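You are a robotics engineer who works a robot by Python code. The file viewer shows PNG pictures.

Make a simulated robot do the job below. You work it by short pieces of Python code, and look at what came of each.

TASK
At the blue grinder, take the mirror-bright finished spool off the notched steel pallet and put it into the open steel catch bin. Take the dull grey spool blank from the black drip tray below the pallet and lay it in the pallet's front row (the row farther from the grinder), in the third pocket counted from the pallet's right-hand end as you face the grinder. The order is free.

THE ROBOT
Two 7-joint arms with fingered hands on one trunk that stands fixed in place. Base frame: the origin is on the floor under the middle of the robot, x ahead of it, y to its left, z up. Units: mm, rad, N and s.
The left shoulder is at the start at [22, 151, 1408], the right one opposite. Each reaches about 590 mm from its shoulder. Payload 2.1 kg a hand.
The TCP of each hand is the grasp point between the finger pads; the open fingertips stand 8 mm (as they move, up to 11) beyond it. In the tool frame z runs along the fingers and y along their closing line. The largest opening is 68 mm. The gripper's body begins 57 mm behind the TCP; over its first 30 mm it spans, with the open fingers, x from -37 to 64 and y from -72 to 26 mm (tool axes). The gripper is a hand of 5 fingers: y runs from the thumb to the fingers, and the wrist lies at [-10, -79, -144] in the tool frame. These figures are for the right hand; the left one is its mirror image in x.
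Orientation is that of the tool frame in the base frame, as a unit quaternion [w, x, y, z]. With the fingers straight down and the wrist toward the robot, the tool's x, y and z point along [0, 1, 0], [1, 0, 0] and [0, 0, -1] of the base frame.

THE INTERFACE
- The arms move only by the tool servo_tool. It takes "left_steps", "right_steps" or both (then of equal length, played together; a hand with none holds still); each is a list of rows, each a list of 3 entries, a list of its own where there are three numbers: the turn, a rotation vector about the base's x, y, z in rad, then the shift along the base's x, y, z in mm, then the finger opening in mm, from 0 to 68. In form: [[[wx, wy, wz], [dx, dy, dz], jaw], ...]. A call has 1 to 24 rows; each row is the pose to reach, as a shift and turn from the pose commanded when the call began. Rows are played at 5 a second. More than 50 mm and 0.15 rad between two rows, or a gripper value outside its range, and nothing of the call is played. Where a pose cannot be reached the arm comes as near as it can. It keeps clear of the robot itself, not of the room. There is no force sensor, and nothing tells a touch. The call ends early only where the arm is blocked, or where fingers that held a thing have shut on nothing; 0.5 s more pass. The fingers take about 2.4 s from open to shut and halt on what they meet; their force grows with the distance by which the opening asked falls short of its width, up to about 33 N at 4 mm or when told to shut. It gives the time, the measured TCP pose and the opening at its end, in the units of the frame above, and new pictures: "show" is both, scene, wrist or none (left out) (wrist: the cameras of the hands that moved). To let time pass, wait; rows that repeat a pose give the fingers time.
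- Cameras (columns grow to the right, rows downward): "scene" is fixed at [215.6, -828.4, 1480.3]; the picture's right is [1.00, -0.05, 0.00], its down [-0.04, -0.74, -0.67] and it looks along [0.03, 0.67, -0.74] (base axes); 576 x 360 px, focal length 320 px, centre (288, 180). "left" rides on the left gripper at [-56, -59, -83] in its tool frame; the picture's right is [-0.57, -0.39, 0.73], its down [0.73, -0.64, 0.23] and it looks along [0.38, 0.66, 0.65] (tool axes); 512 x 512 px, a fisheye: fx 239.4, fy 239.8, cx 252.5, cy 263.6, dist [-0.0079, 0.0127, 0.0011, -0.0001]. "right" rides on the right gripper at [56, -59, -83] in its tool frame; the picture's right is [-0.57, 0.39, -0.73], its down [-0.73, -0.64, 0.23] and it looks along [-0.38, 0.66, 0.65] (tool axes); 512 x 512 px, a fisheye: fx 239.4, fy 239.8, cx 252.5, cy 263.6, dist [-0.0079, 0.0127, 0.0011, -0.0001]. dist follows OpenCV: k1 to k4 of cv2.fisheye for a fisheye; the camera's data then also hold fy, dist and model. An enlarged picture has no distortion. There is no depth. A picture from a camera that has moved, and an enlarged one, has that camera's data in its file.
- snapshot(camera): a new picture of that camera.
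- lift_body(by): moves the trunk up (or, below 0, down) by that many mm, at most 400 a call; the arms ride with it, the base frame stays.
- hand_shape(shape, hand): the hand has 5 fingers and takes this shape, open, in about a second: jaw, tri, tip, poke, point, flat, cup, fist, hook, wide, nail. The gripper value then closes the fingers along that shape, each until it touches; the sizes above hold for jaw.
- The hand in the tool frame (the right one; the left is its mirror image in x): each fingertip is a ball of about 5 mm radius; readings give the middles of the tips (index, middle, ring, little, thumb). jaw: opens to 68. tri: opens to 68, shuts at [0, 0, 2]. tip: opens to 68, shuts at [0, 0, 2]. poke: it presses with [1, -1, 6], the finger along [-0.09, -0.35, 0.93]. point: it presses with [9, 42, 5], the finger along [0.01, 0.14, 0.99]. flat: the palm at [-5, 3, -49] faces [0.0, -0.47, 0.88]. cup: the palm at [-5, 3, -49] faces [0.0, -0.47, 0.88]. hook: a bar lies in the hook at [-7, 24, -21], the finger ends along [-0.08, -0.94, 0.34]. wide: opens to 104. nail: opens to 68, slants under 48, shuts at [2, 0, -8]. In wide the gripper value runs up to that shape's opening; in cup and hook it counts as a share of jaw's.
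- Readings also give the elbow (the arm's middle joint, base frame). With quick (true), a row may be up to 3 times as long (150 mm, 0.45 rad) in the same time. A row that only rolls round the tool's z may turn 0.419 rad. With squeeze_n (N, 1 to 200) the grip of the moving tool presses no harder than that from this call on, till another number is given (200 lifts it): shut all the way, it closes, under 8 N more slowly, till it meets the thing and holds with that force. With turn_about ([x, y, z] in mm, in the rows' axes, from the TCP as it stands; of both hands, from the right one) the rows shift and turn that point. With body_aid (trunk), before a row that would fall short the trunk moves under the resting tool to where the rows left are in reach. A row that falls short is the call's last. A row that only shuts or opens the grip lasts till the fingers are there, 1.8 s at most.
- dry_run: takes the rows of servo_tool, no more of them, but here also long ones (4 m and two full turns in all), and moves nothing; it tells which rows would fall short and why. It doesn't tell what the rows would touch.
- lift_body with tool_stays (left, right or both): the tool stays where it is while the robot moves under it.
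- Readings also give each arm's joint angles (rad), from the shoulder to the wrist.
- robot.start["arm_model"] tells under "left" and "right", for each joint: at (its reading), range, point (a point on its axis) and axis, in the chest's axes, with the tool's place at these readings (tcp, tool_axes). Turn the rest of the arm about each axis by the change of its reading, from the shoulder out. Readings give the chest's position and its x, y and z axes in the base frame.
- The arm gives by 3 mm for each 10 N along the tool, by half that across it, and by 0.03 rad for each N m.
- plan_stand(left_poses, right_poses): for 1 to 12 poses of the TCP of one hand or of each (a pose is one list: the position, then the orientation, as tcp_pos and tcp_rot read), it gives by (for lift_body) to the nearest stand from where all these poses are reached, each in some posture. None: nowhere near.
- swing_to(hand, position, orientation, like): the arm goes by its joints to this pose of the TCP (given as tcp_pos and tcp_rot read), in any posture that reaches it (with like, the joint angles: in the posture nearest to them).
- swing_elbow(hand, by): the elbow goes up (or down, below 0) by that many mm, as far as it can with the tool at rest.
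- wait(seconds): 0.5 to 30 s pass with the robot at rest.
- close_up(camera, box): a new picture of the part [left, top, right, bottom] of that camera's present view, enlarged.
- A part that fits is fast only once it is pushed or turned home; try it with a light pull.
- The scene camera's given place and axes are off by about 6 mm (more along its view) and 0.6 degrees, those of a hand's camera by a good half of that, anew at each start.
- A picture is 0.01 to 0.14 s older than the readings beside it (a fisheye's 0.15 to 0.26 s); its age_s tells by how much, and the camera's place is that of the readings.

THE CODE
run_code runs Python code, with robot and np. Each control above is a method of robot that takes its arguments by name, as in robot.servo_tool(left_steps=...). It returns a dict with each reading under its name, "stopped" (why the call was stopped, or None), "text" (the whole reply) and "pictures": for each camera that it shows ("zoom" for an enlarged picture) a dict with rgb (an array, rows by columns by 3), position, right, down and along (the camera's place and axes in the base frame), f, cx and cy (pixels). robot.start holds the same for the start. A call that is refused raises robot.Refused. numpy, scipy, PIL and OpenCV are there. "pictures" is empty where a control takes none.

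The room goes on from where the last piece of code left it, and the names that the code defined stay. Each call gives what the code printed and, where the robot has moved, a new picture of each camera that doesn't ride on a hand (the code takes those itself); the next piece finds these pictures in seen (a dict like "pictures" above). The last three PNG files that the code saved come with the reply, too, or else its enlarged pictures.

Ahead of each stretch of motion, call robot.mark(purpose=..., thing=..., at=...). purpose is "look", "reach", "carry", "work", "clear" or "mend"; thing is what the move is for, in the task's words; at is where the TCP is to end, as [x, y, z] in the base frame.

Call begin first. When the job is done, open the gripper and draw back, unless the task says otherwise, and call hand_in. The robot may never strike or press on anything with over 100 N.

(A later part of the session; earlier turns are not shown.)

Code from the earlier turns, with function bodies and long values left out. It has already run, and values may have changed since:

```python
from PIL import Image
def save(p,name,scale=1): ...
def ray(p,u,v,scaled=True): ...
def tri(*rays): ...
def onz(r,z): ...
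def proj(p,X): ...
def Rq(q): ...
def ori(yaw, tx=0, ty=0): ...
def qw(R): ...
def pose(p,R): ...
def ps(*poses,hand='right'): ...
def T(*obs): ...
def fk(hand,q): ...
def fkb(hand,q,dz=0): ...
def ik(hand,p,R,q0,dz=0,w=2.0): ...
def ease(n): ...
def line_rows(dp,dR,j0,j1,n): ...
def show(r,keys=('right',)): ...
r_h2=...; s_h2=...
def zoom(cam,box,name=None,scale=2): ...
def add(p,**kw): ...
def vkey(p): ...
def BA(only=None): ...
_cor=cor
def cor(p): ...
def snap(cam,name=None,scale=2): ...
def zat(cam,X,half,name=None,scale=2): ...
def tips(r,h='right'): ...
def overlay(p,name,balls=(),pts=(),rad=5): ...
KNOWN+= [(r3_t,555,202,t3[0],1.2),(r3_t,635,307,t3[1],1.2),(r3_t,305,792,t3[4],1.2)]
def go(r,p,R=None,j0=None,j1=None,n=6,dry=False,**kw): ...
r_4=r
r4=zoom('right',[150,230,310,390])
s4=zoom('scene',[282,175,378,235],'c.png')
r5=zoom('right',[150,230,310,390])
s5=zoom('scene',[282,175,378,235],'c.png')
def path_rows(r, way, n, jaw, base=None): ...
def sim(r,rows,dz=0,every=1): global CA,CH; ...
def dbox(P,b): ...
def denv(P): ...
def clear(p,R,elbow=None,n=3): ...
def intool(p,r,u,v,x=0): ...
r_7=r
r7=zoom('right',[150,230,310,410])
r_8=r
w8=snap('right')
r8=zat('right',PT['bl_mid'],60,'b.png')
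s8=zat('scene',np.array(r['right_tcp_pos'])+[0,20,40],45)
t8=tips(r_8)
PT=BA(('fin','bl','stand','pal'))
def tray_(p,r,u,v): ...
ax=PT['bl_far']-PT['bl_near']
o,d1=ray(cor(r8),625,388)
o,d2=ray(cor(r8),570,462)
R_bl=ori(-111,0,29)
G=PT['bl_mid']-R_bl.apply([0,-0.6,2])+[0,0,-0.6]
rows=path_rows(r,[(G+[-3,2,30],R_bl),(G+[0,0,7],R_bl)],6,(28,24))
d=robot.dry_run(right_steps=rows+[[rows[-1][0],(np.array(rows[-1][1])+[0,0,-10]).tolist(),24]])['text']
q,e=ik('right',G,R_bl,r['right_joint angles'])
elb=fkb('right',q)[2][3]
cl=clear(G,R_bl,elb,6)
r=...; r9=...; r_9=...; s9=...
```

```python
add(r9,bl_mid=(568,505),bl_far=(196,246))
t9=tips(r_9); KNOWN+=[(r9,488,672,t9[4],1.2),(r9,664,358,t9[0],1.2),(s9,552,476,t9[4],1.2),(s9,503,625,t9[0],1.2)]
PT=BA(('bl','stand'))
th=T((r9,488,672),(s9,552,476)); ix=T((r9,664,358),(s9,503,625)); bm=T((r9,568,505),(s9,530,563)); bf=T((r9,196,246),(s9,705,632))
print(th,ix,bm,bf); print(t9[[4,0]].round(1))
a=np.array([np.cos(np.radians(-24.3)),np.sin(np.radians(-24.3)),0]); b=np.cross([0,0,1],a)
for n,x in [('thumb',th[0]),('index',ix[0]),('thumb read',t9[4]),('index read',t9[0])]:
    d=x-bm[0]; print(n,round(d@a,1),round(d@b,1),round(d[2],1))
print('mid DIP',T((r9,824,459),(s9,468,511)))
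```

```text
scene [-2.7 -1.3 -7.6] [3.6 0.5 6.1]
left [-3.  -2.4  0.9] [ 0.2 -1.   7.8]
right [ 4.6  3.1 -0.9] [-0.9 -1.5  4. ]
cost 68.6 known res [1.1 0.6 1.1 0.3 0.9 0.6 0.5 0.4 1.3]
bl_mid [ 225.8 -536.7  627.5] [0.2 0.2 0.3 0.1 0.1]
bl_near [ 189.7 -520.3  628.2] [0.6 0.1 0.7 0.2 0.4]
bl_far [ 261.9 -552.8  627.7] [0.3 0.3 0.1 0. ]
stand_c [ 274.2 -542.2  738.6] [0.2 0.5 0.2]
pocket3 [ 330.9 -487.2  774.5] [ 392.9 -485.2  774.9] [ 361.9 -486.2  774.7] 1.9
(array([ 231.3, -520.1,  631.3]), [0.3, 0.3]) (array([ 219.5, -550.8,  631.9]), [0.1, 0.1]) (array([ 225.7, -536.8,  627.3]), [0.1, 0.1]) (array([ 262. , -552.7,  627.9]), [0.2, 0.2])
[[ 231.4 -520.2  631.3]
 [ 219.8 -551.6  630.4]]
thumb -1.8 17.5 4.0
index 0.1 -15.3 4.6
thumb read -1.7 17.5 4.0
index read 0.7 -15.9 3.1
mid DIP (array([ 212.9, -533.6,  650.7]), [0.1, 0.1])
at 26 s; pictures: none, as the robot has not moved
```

```python
r=robot.servo_tool(right_steps=[[[0,0,0],[0.2,-0.9,-2.8],24],[[0,0,0],[0.3,-1.2,-4.3],24]],squeeze_n=5); show(r); r_10=r
r10=zoom('right',[150,230,310,390]); overlay(r10,'a.png',tips(r)[[0,4]],[PT[k] for k in ('bl_mid','bl_near','bl_far')])
s10=zoom('scene',[240,270,336,330],'b.png')
```

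```text
t 26.7 stopped None
  right tcp_pos [224.2, -537.9, 630.0]
  right tcp_rot [0.045, 0.952, -0.175, 0.248]
  right grip_width 23.5
  right fingertips [[-0.1, 17.0, 2.5], [-5.9, -1.7, -31.2], [-17.2, -4.4, -35.9], [-23.9, -5.1, -40.1], [0.0, -16.5, 1.6]]
  right joint angles [0.271, 0.44, 1.0, 0.935, -0.218, -0.625, 1.229]
  right elbow [92.9, -265.2, 816.8]
  chest [32.6, -0.2, 1002.5] [[0.9898, 0.0001, -0.1427], [0.0, 1.0, 0.0008], [0.1427, -0.0008, 0.9898]]
ball at [664. 344.]
ball at [501. 654.]
at 27 s; pictures: scene, a.png, b.png
```

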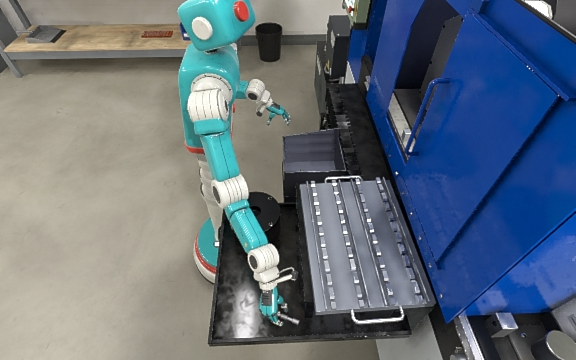

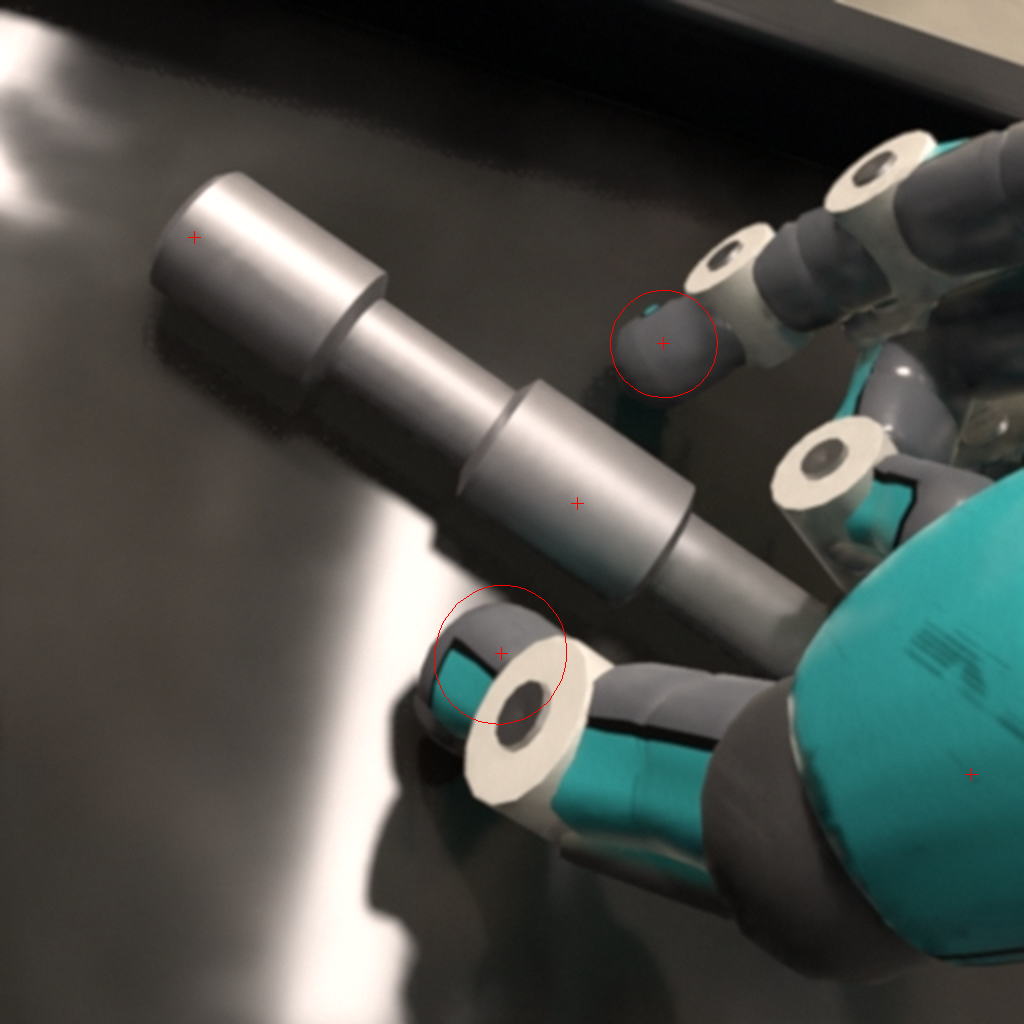

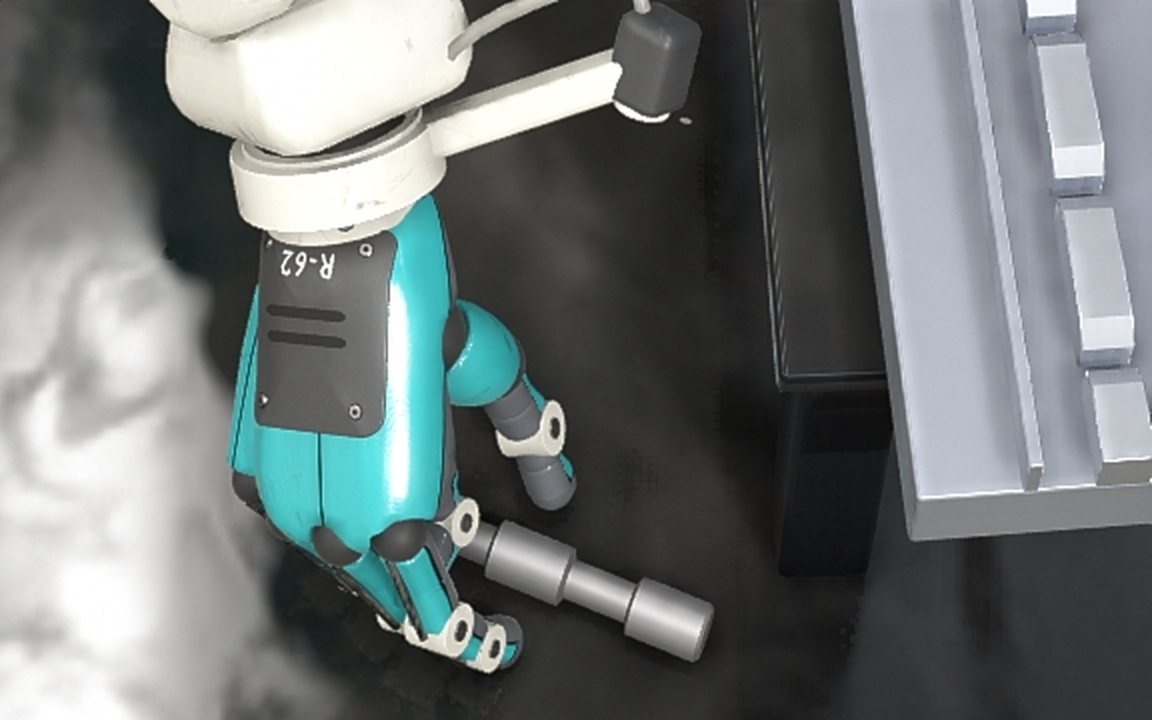

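```python
def anchored(p,u,v,X):
    c=_cor(p); o,d=ray(c,u,v); w=X-o; c['position']=o+(w-d*(w@d)); return c
c10=anchored(r10,577,492,bm[0])
th=tri(ray(c10,488,672),ray(cor(s10),550,487)); ix=tri(ray(c10,664,358),ray(cor(s10),501,636))
for n,x in [('thumb',th[0]),('index',ix[0])]:
    d=x-bm[0]; print(n,round(d@a,1),round(d@b,1),round(d[2],1))
print(tri(ray(c10,195,226),ray(cor(s10),705,632)), tri(ray(c10,824,459),ray(cor(s10),466,523)))
```

```text
thumb -1.9 16.7 -0.5
index -0.1 -16.4 0.4
(array([ 262. , -552.7,  627.9]), [0.2, 0.2]) (array([ 212.2, -534.4,  646.5]), [0.1, 0.1])
at 27 s; pictures: none, as the robot has not moved
```

```python
r=robot.servo_tool(right_steps=[[[0,0,0],[0,0,0],0]],squeeze_n=5); show(r); r_11=r
r11=zoom('right',[150,230,310,390]); overlay(r11,'a.png',tips(r)[[0,4]],[PT[k] for k in ('bl_mid','bl_near','bl_far')])
s11=zoom('scene',[240,270,336,330],'b.png')
```

```text
t 28.3 stopped None
  right tcp_pos [224.3, -537.6, 629.8]
  right tcp_rot [0.045, 0.952, -0.175, 0.248]
  right grip_width 8.4
  right fingertips [[0.2, 7.1, 2.8], [-5.5, -2.1, -35.4], [-15.6, -5.3, -38.8], [-23.4, -5.1, -42.6], [0.6, -11.0, 2.7]]
  right joint angles [0.271, 0.438, 1.0, 0.935, -0.218, -0.627, 1.227]
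  right elbow [92.9, -265.2, 816.8]
  chest [32.6, -0.2, 1002.5] [[0.9898, 0.0002, -0.1428], [0.0, 1.0, 0.0008], [0.1428, -0.0008, 0.9898]]
ball at [616. 422.]
ball at [520. 590.]
at 28 s; pictures: scene, a.png, b.png
```

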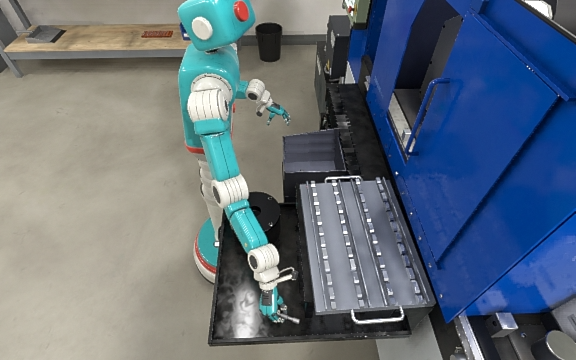

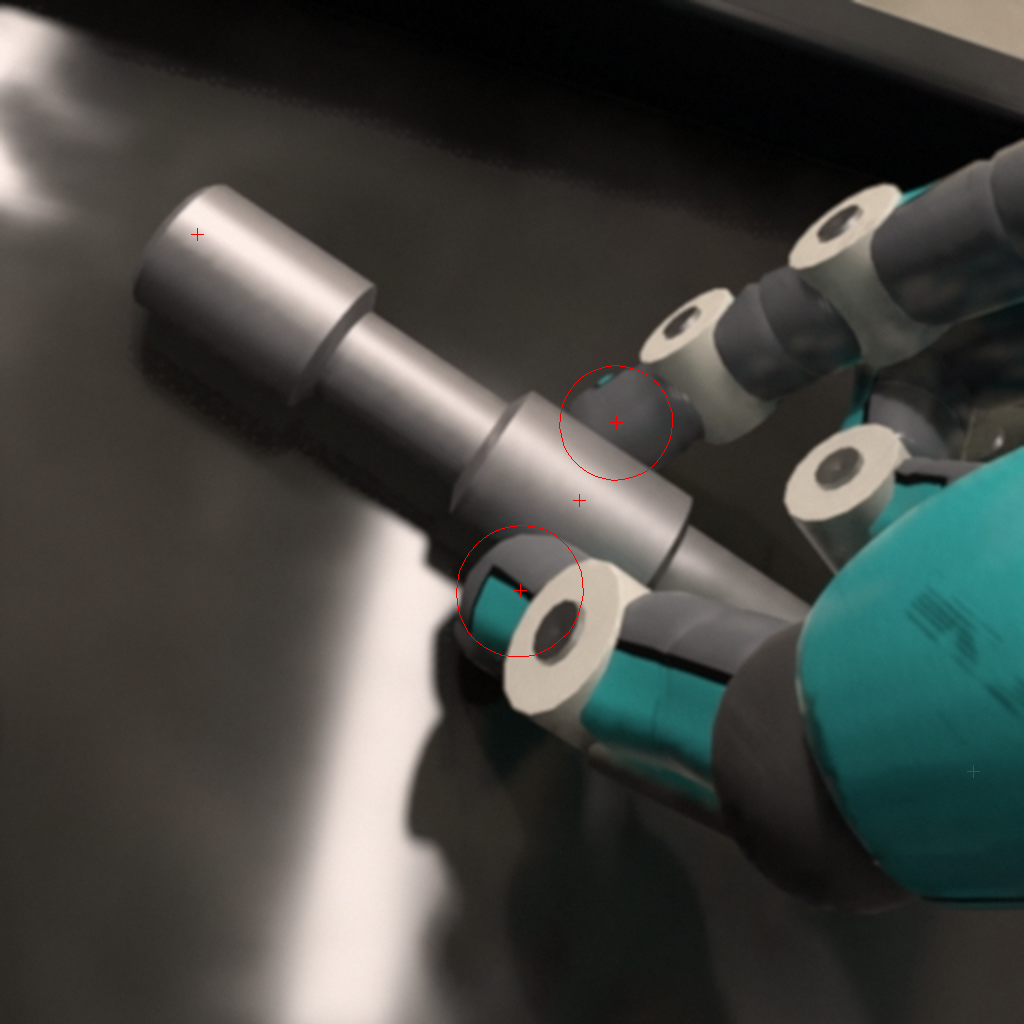

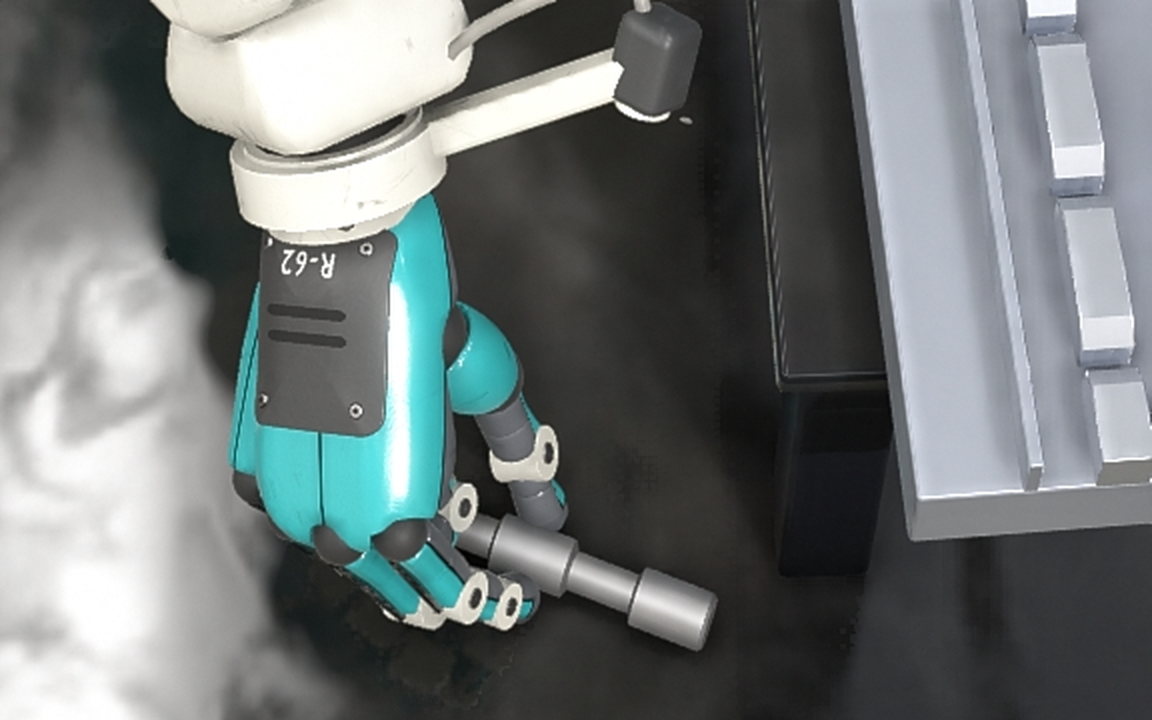

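```python
robot.mark(purpose='carry',thing='spool blank to the third front-row pocket from the right',at=[360.5,-487.5,781])
r=robot.servo_tool(right_steps=[[[0,0,0],[0,0,6],0],[[0,0,0],[-1,0,14],0],[[0,0,0],[-2,0,22],0]]); show(r); r_12=r
r12=zoom('right',[150,230,310,390]); overlay(r12,'a.png',tips(r)[[0,4]])
s12=zoom('scene',[240,270,336,330],'b.png')
```

```text
t 29.4 stopped None
  right tcp_pos [223.8, -536.5, 652.3]
  right tcp_rot [0.045, 0.952, -0.175, 0.248]
  right grip_width 7.0
  right fingertips [[1.2, 2.0, 1.7], [-5.6, -2.1, -36.4], [-16.7, -3.9, -39.5], [-23.5, -4.0, -43.2], [1.2, -5.7, 0.5]]
  right joint angles [0.232, 0.41, 1.009, 1.11, -0.171, -0.756, 1.187]
  right elbow [84.0, -259.0, 808.7]
  chest [32.6, -0.3, 1002.5] [[0.9898, 0.0001, -0.1427], [0.0, 1.0, 0.0009], [0.1427, -0.0009, 0.9898]]
ball at [580. 453.]
ball at [549. 525.]
at 30 s; pictures: scene, a.png, b.png
```

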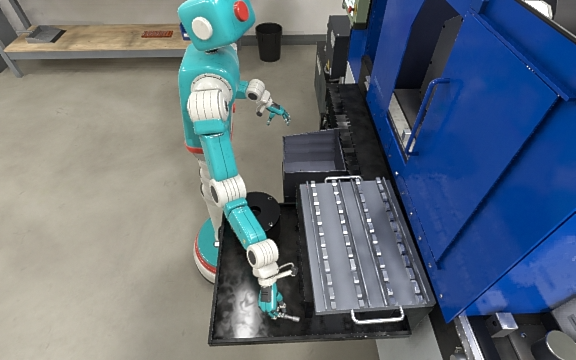

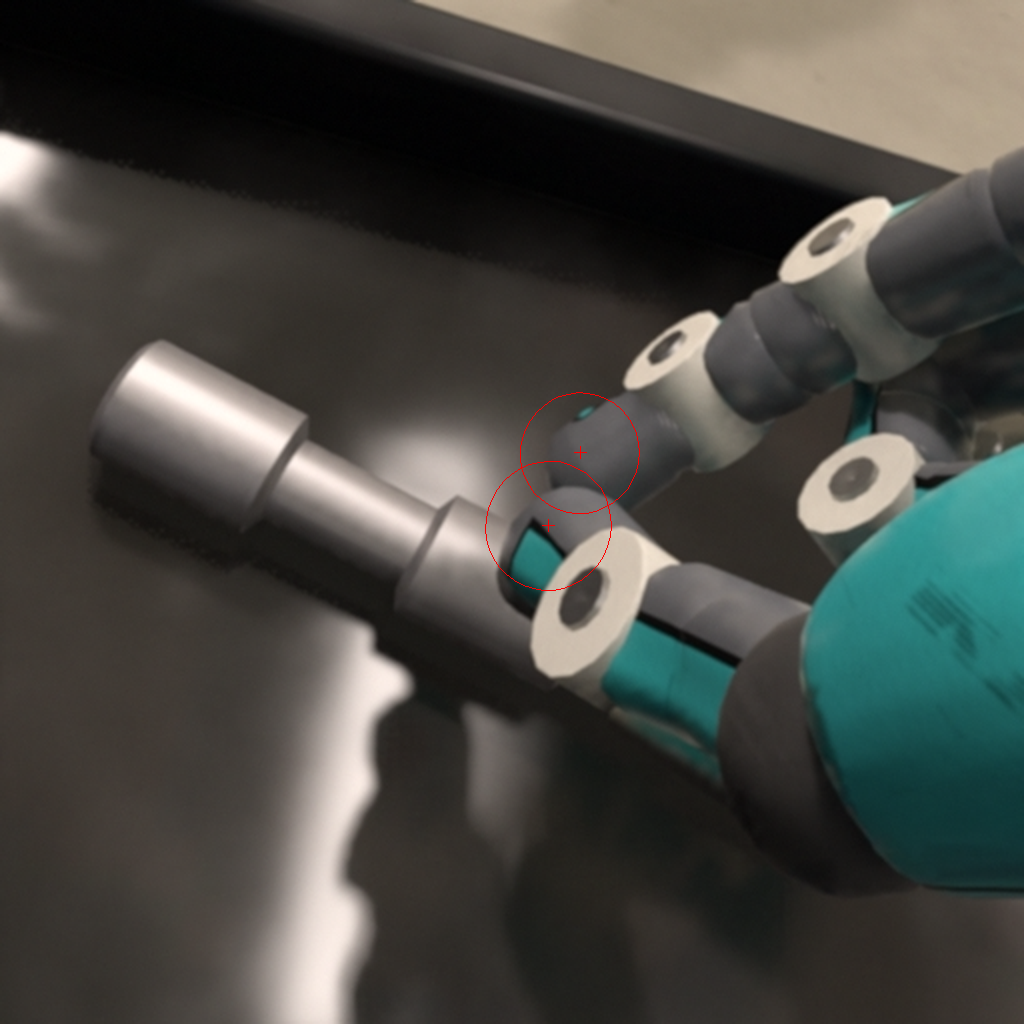

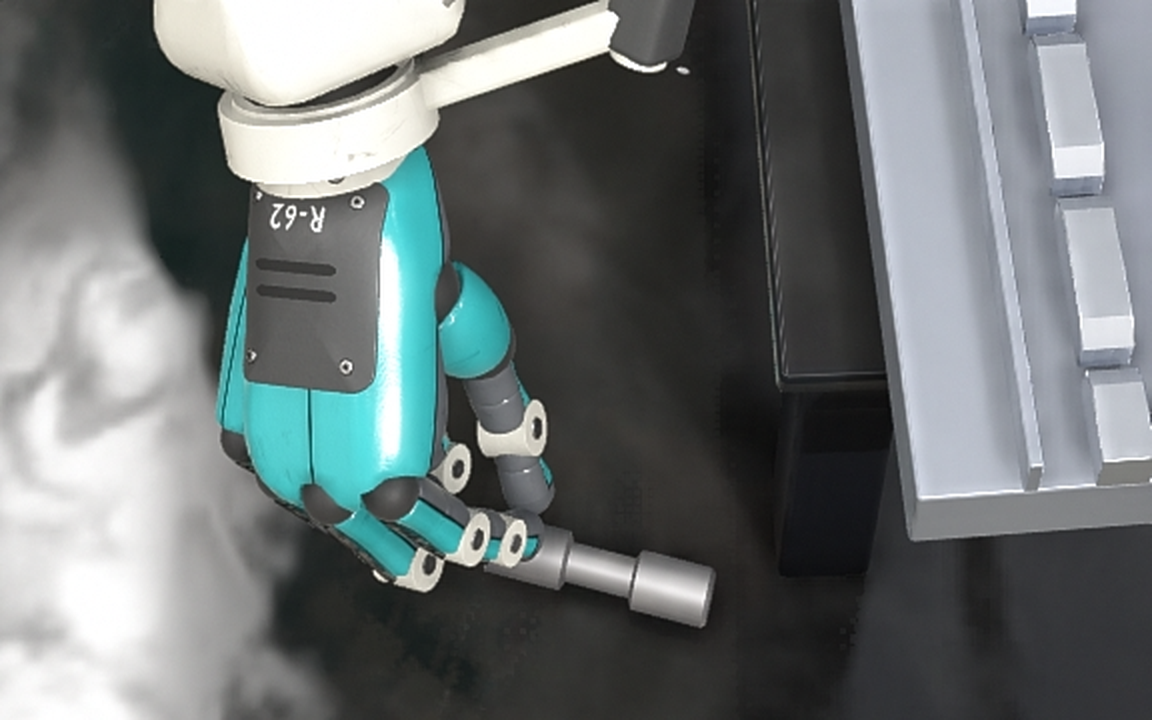

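```python
x=robot.snapshot(camera='right'); print(x['text']); print(x.keys())
print(r_12['text']); print(r_11['text'])
r13=zoom('right',[150,230,310,390]); overlay(r13,'a.png',tips(r)[[0,4]])
s13=zoom('scene',[240,270,336,330],'b.png')
```

```text
taken
dict_keys(['stopped', 'text', 'taken', 'pictures'])
time_s: 29.4
left_tcp_pos: [228.8, 175.2, 690.1]
left_tcp_rot: [-0.002, 0.707, 0.707, 0.0]
left_grip_width: 67.6
left_shape: jaw
left_fingertips: [[-4.4, 38.5, 1.9], [7.2, 38.9, 2.6], [17.9, 38.9, 0.1], [28.3, 37.2, -11.8], [0.2, -39.6, 0.8]]
left_joint angles: [-0.503, 0.452, -0.01, 2.426, 0.124, -1.114, 0.384]
left_elbow: [-47.6, 244.1, 828.7]
right_tcp_pos: [223.8, -536.5, 652.3]
right_tcp_rot: [0.045, 0.952, -0.175, 0.248]
right_grip_width: 7.0
right_shape: tip
right_fingertips: [[1.2, 2.0, 1.7], [-5.6, -2.1, -36.4], [-16.7, -3.9, -39.5], [-23.5, -4.0, -43.2], [1.2, -5.7, 0.5]]
right_joint angles: [0.232, 0.41, 1.009, 1.11, -0.171, -0.756, 1.187]
right_elbow: [84.0, -259.0, 808.7]
right joints allow a turn about the tool's z of: [1.047, -1.222]
trunk travel left (down, up): [-242.0, 661.0]
chest position: [32.6, -0.3, 1002.5]
chest axes: [[0.9898, 0.0001, -0.1427], [0.0, 1.0, 0.0009], [0.1427, -0.0009, 0.9898]]
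time_s: 28.3
left_tcp_pos: [228.8, 175.3, 690.1]
left_tcp_rot: [-0.002, 0.707, 0.707, 0.0]
left_grip_width: 67.6
left_shape: jaw
left_fingertips: [[-4.4, 38.5, 1.9], [7.2, 38.9, 2.6], [17.9, 38.9, 0.1], [28.3, 37.2, -11.8], [0.2, -39.6, 0.8]]
left_joint angles: [-0.503, 0.452, -0.01, 2.426, 0.124, -1.114, 0.384]
left_elbow: [-47.6, 244.1, 828.7]
right_tcp_pos: [224.3, -537.6, 629.8]
right_tcp_rot: [0.045, 0.952, -0.175, 0.248]
right_grip_width: 8.4
right_shape: tip
right_fingertips: [[0.2, 7.1, 2.8], [-5.5, -2.1, -35.4], [-15.6, -5.3, -38.8], [-23.4, -5.1, -42.6], [0.6, -11.0, 2.7]]
right_joint angles: [0.271, 0.438, 1.0, 0.935, -0.218, -0.627, 1.227]
right_elbow: [92.9, -265.2, 816.8]
right joints allow a turn about the tool's z of: [0.698, -1.047]
trunk travel left (down, up): [-242.0, 661.0]
chest position: [32.6, -0.2, 1002.5]
chest axes: [[0.9898, 0.0002, -0.1428], [0.0, 1.0, 0.0008], [0.1428, -0.0008, 0.9898]]
ball at [580. 453.]
ball at [549. 525.]
at 30 s; pictures: a.png, b.png
```

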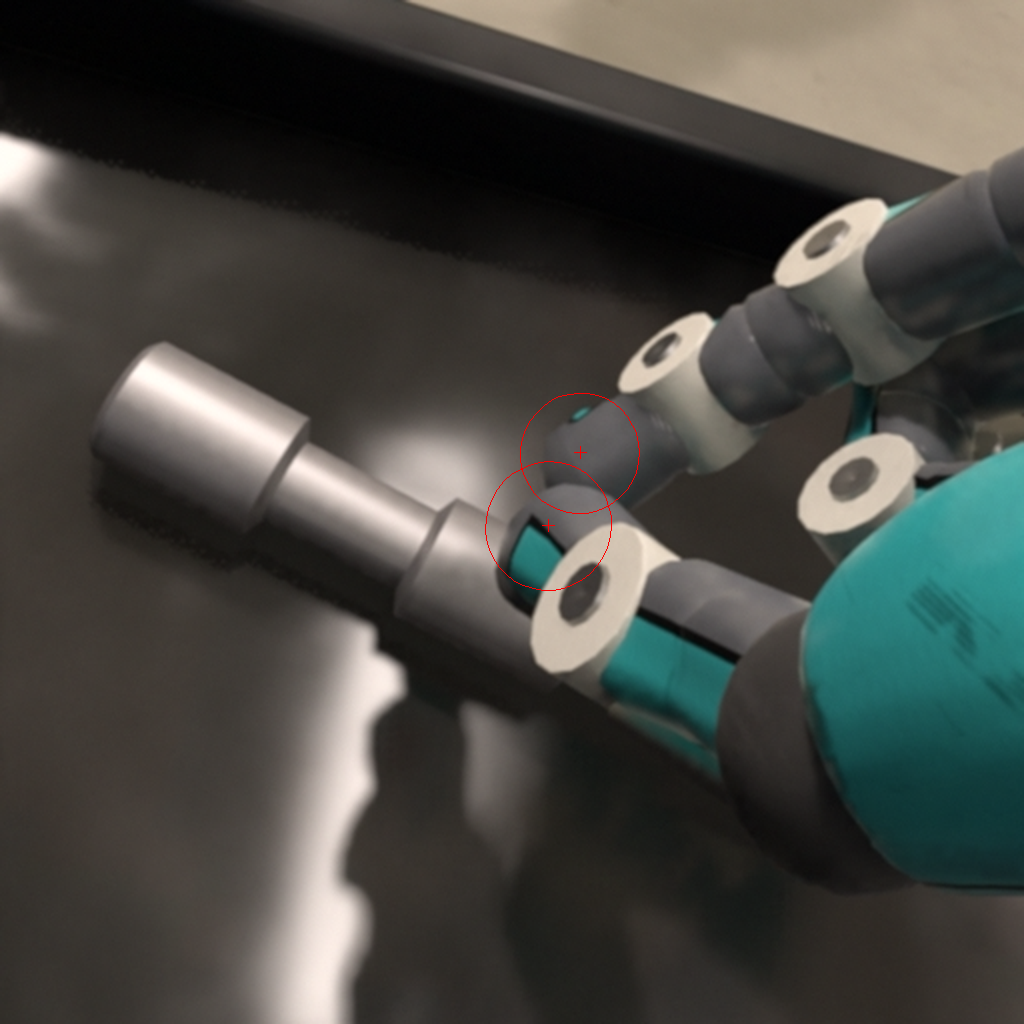

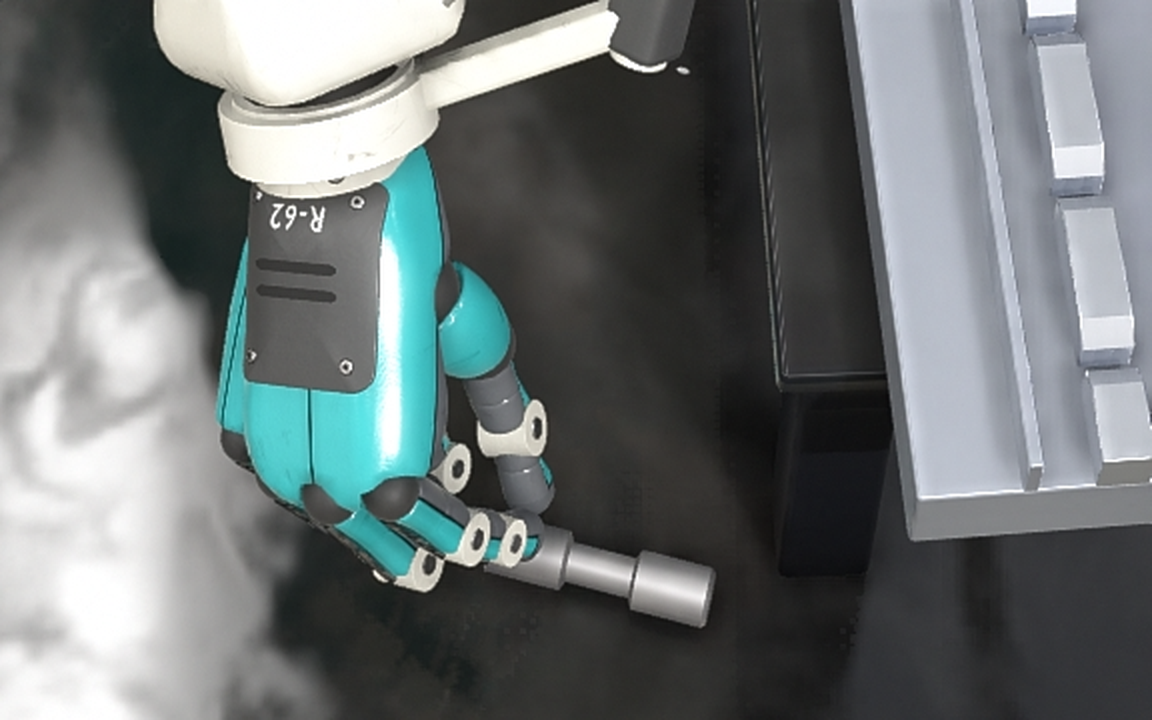

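```python
def rel(x): d=x-bm[0]; return np.round([d@a,d@b,d[2]],1)
def same(p,c):  # picture p taken from the pose of c
    q=dict(p)
    for k in ('position','right','down','along'): q[k]=c[k]
    return q
c11=same(r11,c10)
for n,c,s,pts in [('open',c10,s10,dict(IP=(521,714,554,427),DIP=(725,255,495,649),PIP=(875,170,461,629),th=(488,672,550,487),ix=(664,358,501,636),mid=(577,492,530,563))),
                  ('shut',c11,s11,dict(IP=(556,631,548,452),DIP=(683,323,512,605),PIP=(840,225,475,597),th=(524,603,543,512),ix=(620,422,518,595),mid=(572,505,534,554),far=(179,240,709,622)))]:
    for k,(u,v,U,V) in pts.items():
        x,e=tri(ray(c,u,v),ray(cor(s),U,V)); print(n,k,rel(x),e)
c4=anchored(r4,586,504,PT['fin_mid']); c5=_cor(r5); c5['position']=c5['position']+c4['position']-_cor(r4)['position']
far4=tri(ray(c4,218,187),ray(cor(s4),761,443)); far5=tri(ray(c5,258,156),ray(cor(s5),761,447)); print(far4,far5)
o,d=ray(c5,612,495)
for t in np.arange(104,122,2.):
    m=o+d*t; n_=2*m-far5[0]; print(t,m.round(1),np.linalg.norm(m-far5[0]).round(1),proj(cor(s5),n_).round())
def crop(p,box,k=3):
    s=p['scale']; im=Image.fromarray(p['rgb']).crop([int(x/s) for x in box]); return im.resize((im.width*k*2,im.height*k*2),Image.LANCZOS)
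W=Image.new('RGB',(1500,900))
for i,p in enumerate([s10,s11,s13]): W.paste(crop(p,(400,430,650,680),2),(500*i,0))
for i,p in enumerate([s4,s5]): W.paste(crop(p,(390,380,770,580),2),(750*i,500))
W.save('a.png')
```

```text
open IP [-4.  23.7 14.9] [0.1, 0.1]
open DIP [  1.  -22.1  10.5] [0.2, 0.2]
open PIP [ -5.  -25.6  26. ] [0.2, 0.2]
open th [-1.9 16.7 -0.5] [0.2, 0.2]
open ix [ -0.1 -16.4   0.4] [0.0, 0.0]
open mid [0. 0. 0.] [0.0, 0.0]
shut IP [-3.2 18.  15.4] [0.1, 0.1]
shut DIP [  0.9 -12.7  10.9] [0.2, 0.2]
shut PIP [ -4.8 -18.5  25.5] [0.1, 0.1]
shut th [-1.4 10.9  0.3] [0.2, 0.2]
shut ix [ 0.2 -7.5  1.1] [0.0, 0.0]
shut mid [-0.   1.7  0.9] [0.2, 0.2]
shut far [39.7  2.5  0.8] [0.3, 0.3]
(array([ 398.9, -320.1,  777.6]), [0.4, 0.4]) (array([ 398.2, -322.9,  779.9]), [0.3, 0.3])
104.0 [ 361.  -318.2  785.6] 37.9 [428. 393.]
106.0 [ 360.3 -319.2  784. ] 38.3 [421. 409.]
108.0 [ 359.6 -320.3  782.4] 38.7 [415. 426.]
110.0 [ 359.  -321.3  780.8] 39.3 [409. 442.]
112.0 [ 358.3 -322.3  779.3] 39.9 [403. 458.]
114.0 [ 357.6 -323.3  777.7] 40.7 [397. 474.]
116.0 [ 356.9 -324.3  776.1] 41.5 [391. 489.]
118.0 [ 356.3 -325.3  774.5] 42.4 [385. 505.]
120.0 [ 355.6 -326.4  772.9] 43.3 [379. 521.]
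at 30 s; pictures: a.png
```

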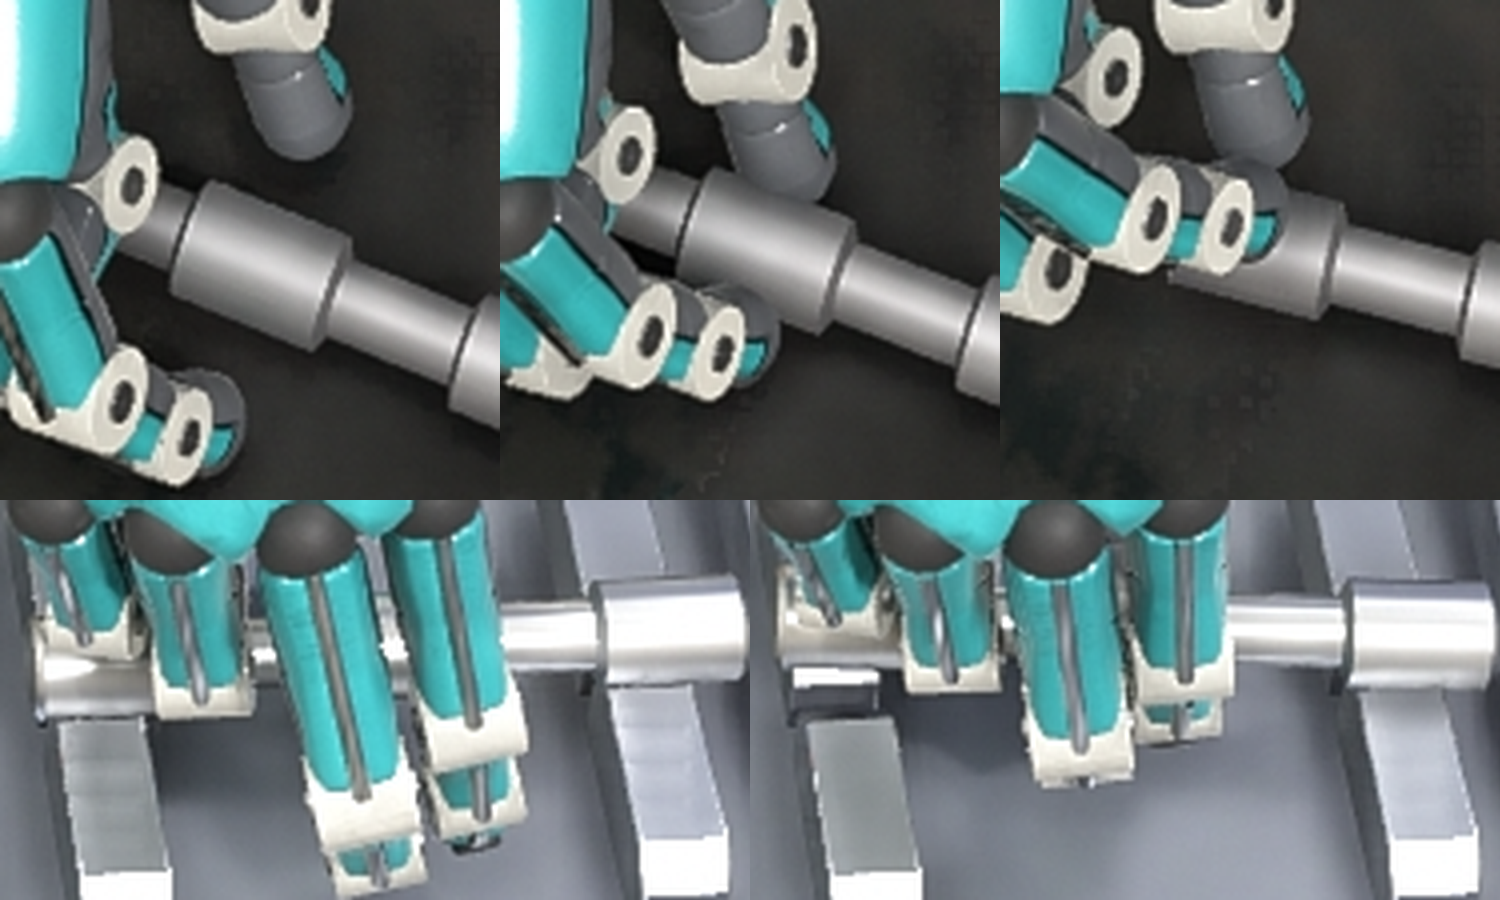

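```python
zb=627.5
for s,pts in [(s10,[(705,632),(636,607),(566,578)]),(s13,[(709,597),(637,579),(566,560)])]:
    X=[onz(ray(cor(s),u,v),zb) for u,v in pts]; d=X[0]-X[2]; print(X,np.degrees(np.arctan2(d[1],d[0])))
X=[onz(ray(_cor(r13),u,v),zb) for u,v in [(130,402),(427,553)]]; d=X[0]-X[1]; print(X,np.degrees(np.arctan2(d[1],d[0])))
X=[onz(ray(_cor(r10),u,v),zb) for u,v in [(195,226),(499,436),(577,492)]]; d=X[0]-X[1]; print(X,np.degrees(np.arctan2(d[1],d[0])))
print(s5['age_s'],s11['age_s'],r11['age_s'],r12['age_s'])
r13b=zoom('right',[215,280,285,350],'a.png')
```

```text
[array([ 262.2, -552.6,  627.5]), array([ 247.8, -546.9,  627.5]), array([ 233.2, -540.3,  627.5])] -22.983642786905115
[array([ 263.5, -545.5,  627.5]), array([ 248.4, -541.1,  627.5]), array([ 233.4, -536.5,  627.5])] -16.646839572222845
[array([ 262.5, -546.2,  627.5]), array([ 232.3, -537.6,  627.5])] -15.89526837258136
[array([ 262.2, -554. ,  627.5]), array([ 233.3, -541.2,  627.5]), array([ 226. , -537.7,  627.5])] -23.88886771151321
0.085 0.064 0.196 0.201
at 30 s; pictures: a.png
```

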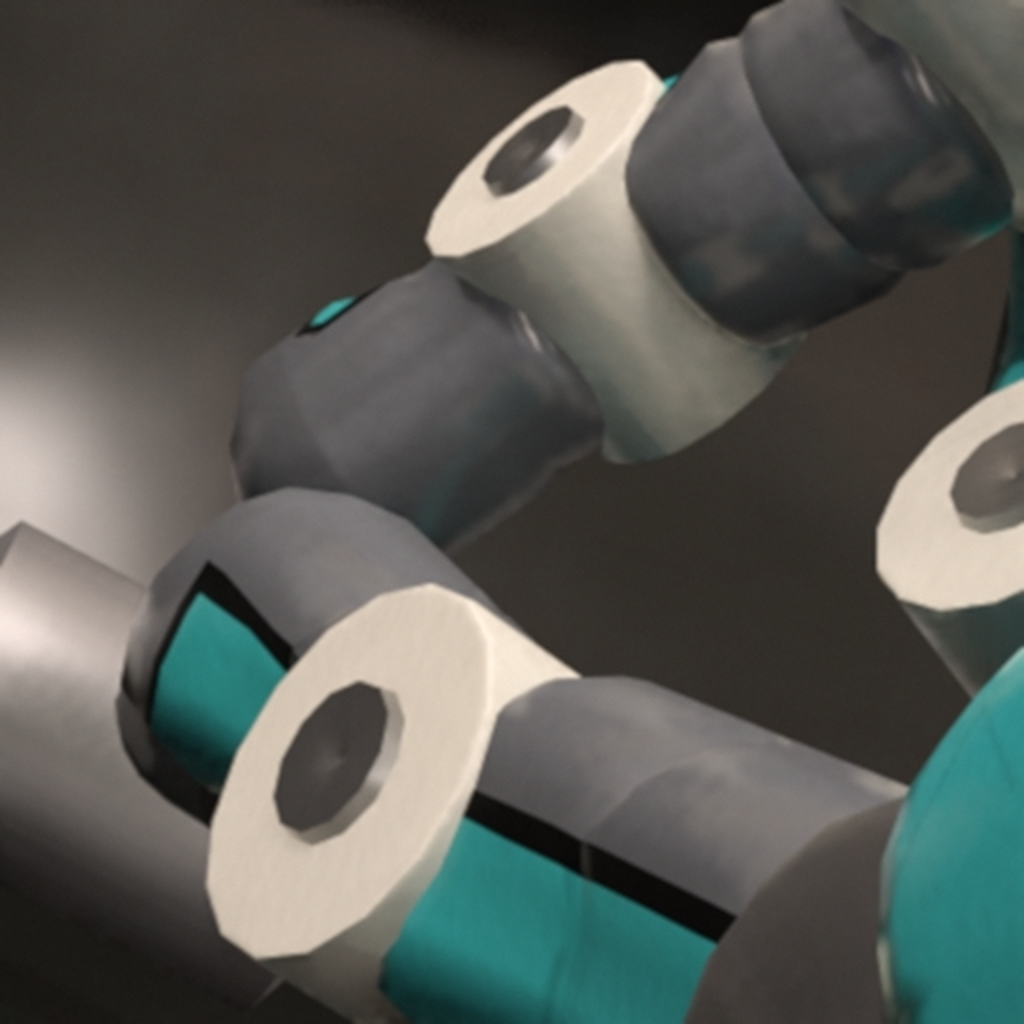

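```python
def ab(h): a=np.array([np.cos(np.radians(h)),np.sin(np.radians(h)),0]); return a,np.cross([0,0,1],a)
a1,b1=ab(-16.6); mid1=np.array([225.4,-534.2,627.3])
R_b2=ori(-107.5,1.5,26.5)
M0=bm[0]-1.0*a+0.15*b; M1=mid1-0.7*a1-1.0*b1+[0,0,-2.3]
D=M1-M0-(R_b2.apply([0,0,2])-R_bl.apply([0,0,2]))-[-2,0,22]; rv=(R_b2*R_bl.inv()).as_rotvec(); print(D,rv)
robot.mark(purpose='mend',thing='spool blank',at=(np.array(r['right_tcp_pos'])+D).round(1).tolist())
rows=[[(rv*k).tolist(),[D[0]*k,D[1]*k,D[2]*z],24] for k,z in [(.3,.02),(.7,.1),(1,.25),(1,.5),(1,.75),(1,.92),(1,1)]]
r=robot.servo_tool(right_steps=rows,squeeze_n=8); show(r); r_14=r
r14=zoom('right',[150,230,310,390],'a.png')
s14=zoom('scene',[240,270,336,330],'b.png')
```

```text
[  1.6331976    1.16961773 -24.25998403] [0.03910311 0.03256655 0.0616445 ]
t 31.4 stopped None
  right tcp_pos [224.2, -536.0, 629.0]
  right tcp_rot [0.025, 0.961, -0.151, 0.229]
  right grip_width 25.3
  right fingertips [[0.0, 15.9, 2.1], [-5.7, -1.9, -30.4], [-16.0, -5.4, -35.8], [-23.8, -5.1, -40.3], [0.0, -16.5, 2.0]]
  right joint angles [0.264, 0.482, 0.972, 0.901, -0.126, -0.653, 1.129]
  right elbow [88.1, -270.8, 821.9]
  chest [32.7, 0.4, 1003.1] [[0.9899, -0.0001, -0.142], [0.0001, 1.0, 0.0], [0.142, 0.0, 0.9899]]
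at 31 s; pictures: scene, a.png, b.png
```

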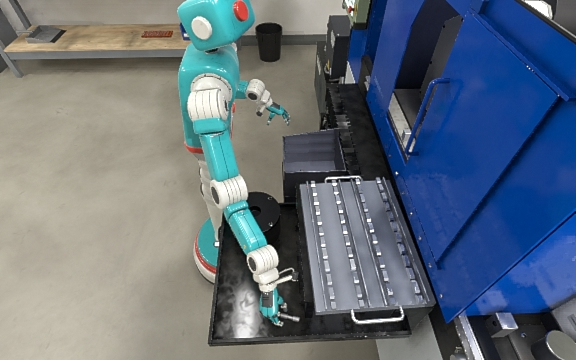

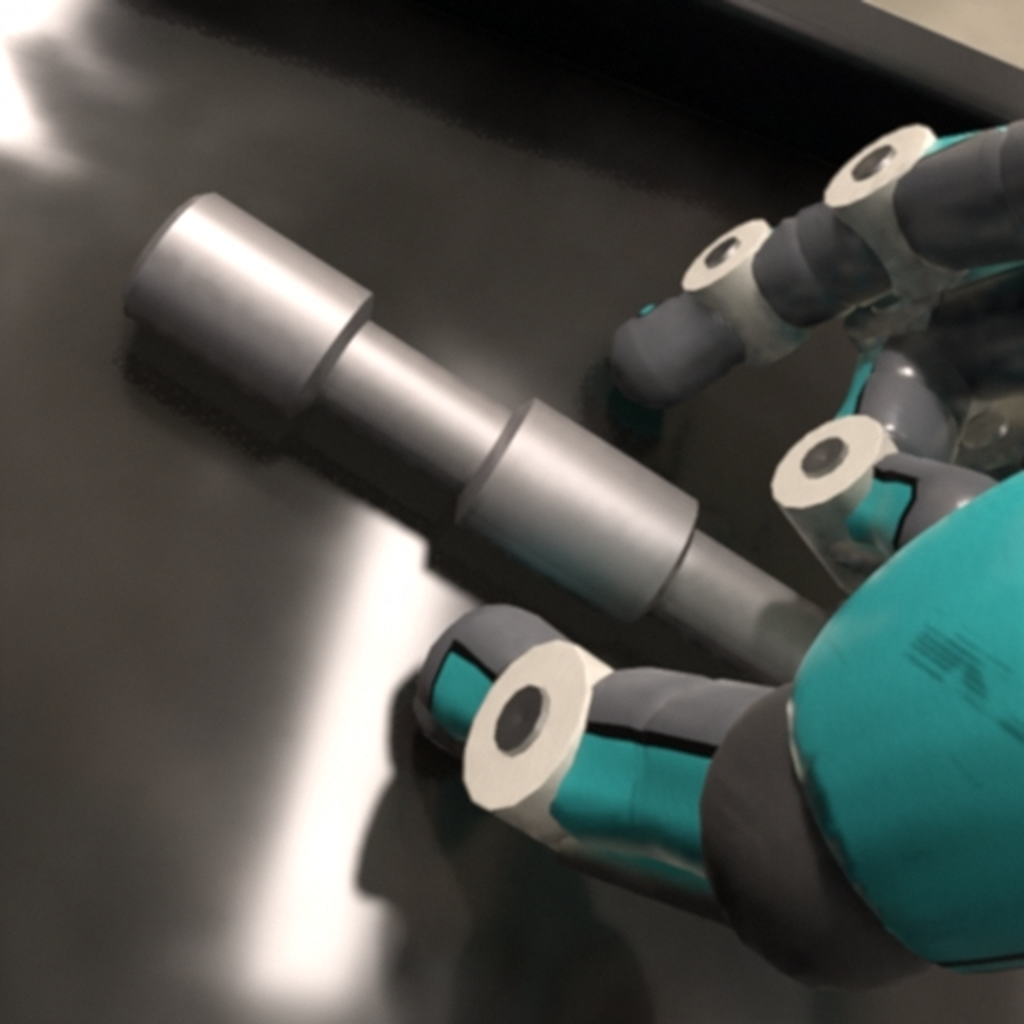

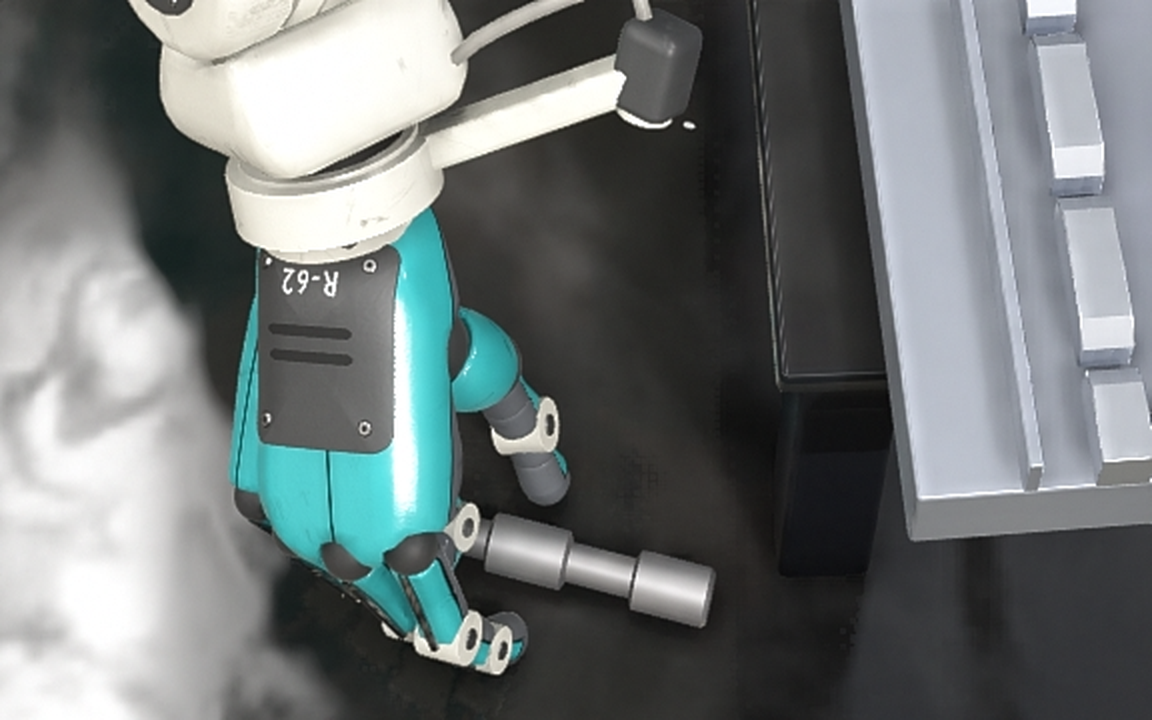

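```python
mid1=onz(ray(cor(s14),529,552),627.3); print(mid1)
c14=anchored(r14,580,511,mid1)
def rel1(x): d=x-mid1; return np.round([d@a1,d@b1,d[2]],1)
for k,(u,v,U,V) in dict(IP=(519,720,549,425),DIP=(722,252,501,650),PIP=(873,164,470,637),th=(486,674,544,482),ix=(660,358,507,635),far=(170,252,709,597),midDIP=(824,457,468,527)).items():
    x,e=tri(ray(c14,u,v),ray(cor(s14),U,V)); print(k,rel1(x),e)
```

```text
[ 225.5 -534.5  627.3]
IP [-1.  22.1 14.5] [0.3, 0.3]
DIP [  0.5 -23.8   9.6] [0.3, 0.3]
PIP [ -4.9 -27.7  25. ] [0.3, 0.3]
th [-0.1 15.3 -0.6] [0.6, 0.6]
ix [ -0.2 -17.6  -0.4] [0.1, 0.1]
far [39.6  0.2  0.5] [0.0, 0.0]
midDIP [-11.9  -4.5  19.1] [0.2, 0.2]
at 31 s; pictures: none, as the robot has not moved
```

```python
r=robot.servo_tool(right_steps=[[[0,0,0],[0,0,0],0],[[0,0,0],[0,0,0],0]],squeeze_n=8); show(r); r_15=r
r15=zoom('right',[150,230,310,390],'a.png')
s15=zoom('scene',[240,270,336,330],'b.png')
```

```text
t 34.0 stopped None
  right tcp_pos [223.6, -537.1, 630.0]
  right tcp_rot [0.025, 0.961, -0.151, 0.229]
  right grip_width 13.8
  right fingertips [[1.8, 15.3, 1.5], [-6.2, -1.1, -35.7], [-16.4, -5.5, -40.1], [-24.1, -4.9, -45.3], [0.4, -2.1, 0.9]]
  right joint angles [0.264, 0.482, 0.972, 0.897, -0.126, -0.653, 1.129]
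  right elbow [88.1, -270.8, 821.9]
  chest [32.8, -0.0, 1003.0] [[0.9898, 0.0, -0.1422], [0.0001, 1.0, 0.0004], [0.1422, -0.0004, 0.9898]]
at 34 s; pictures: scene, a.png, b.png
```

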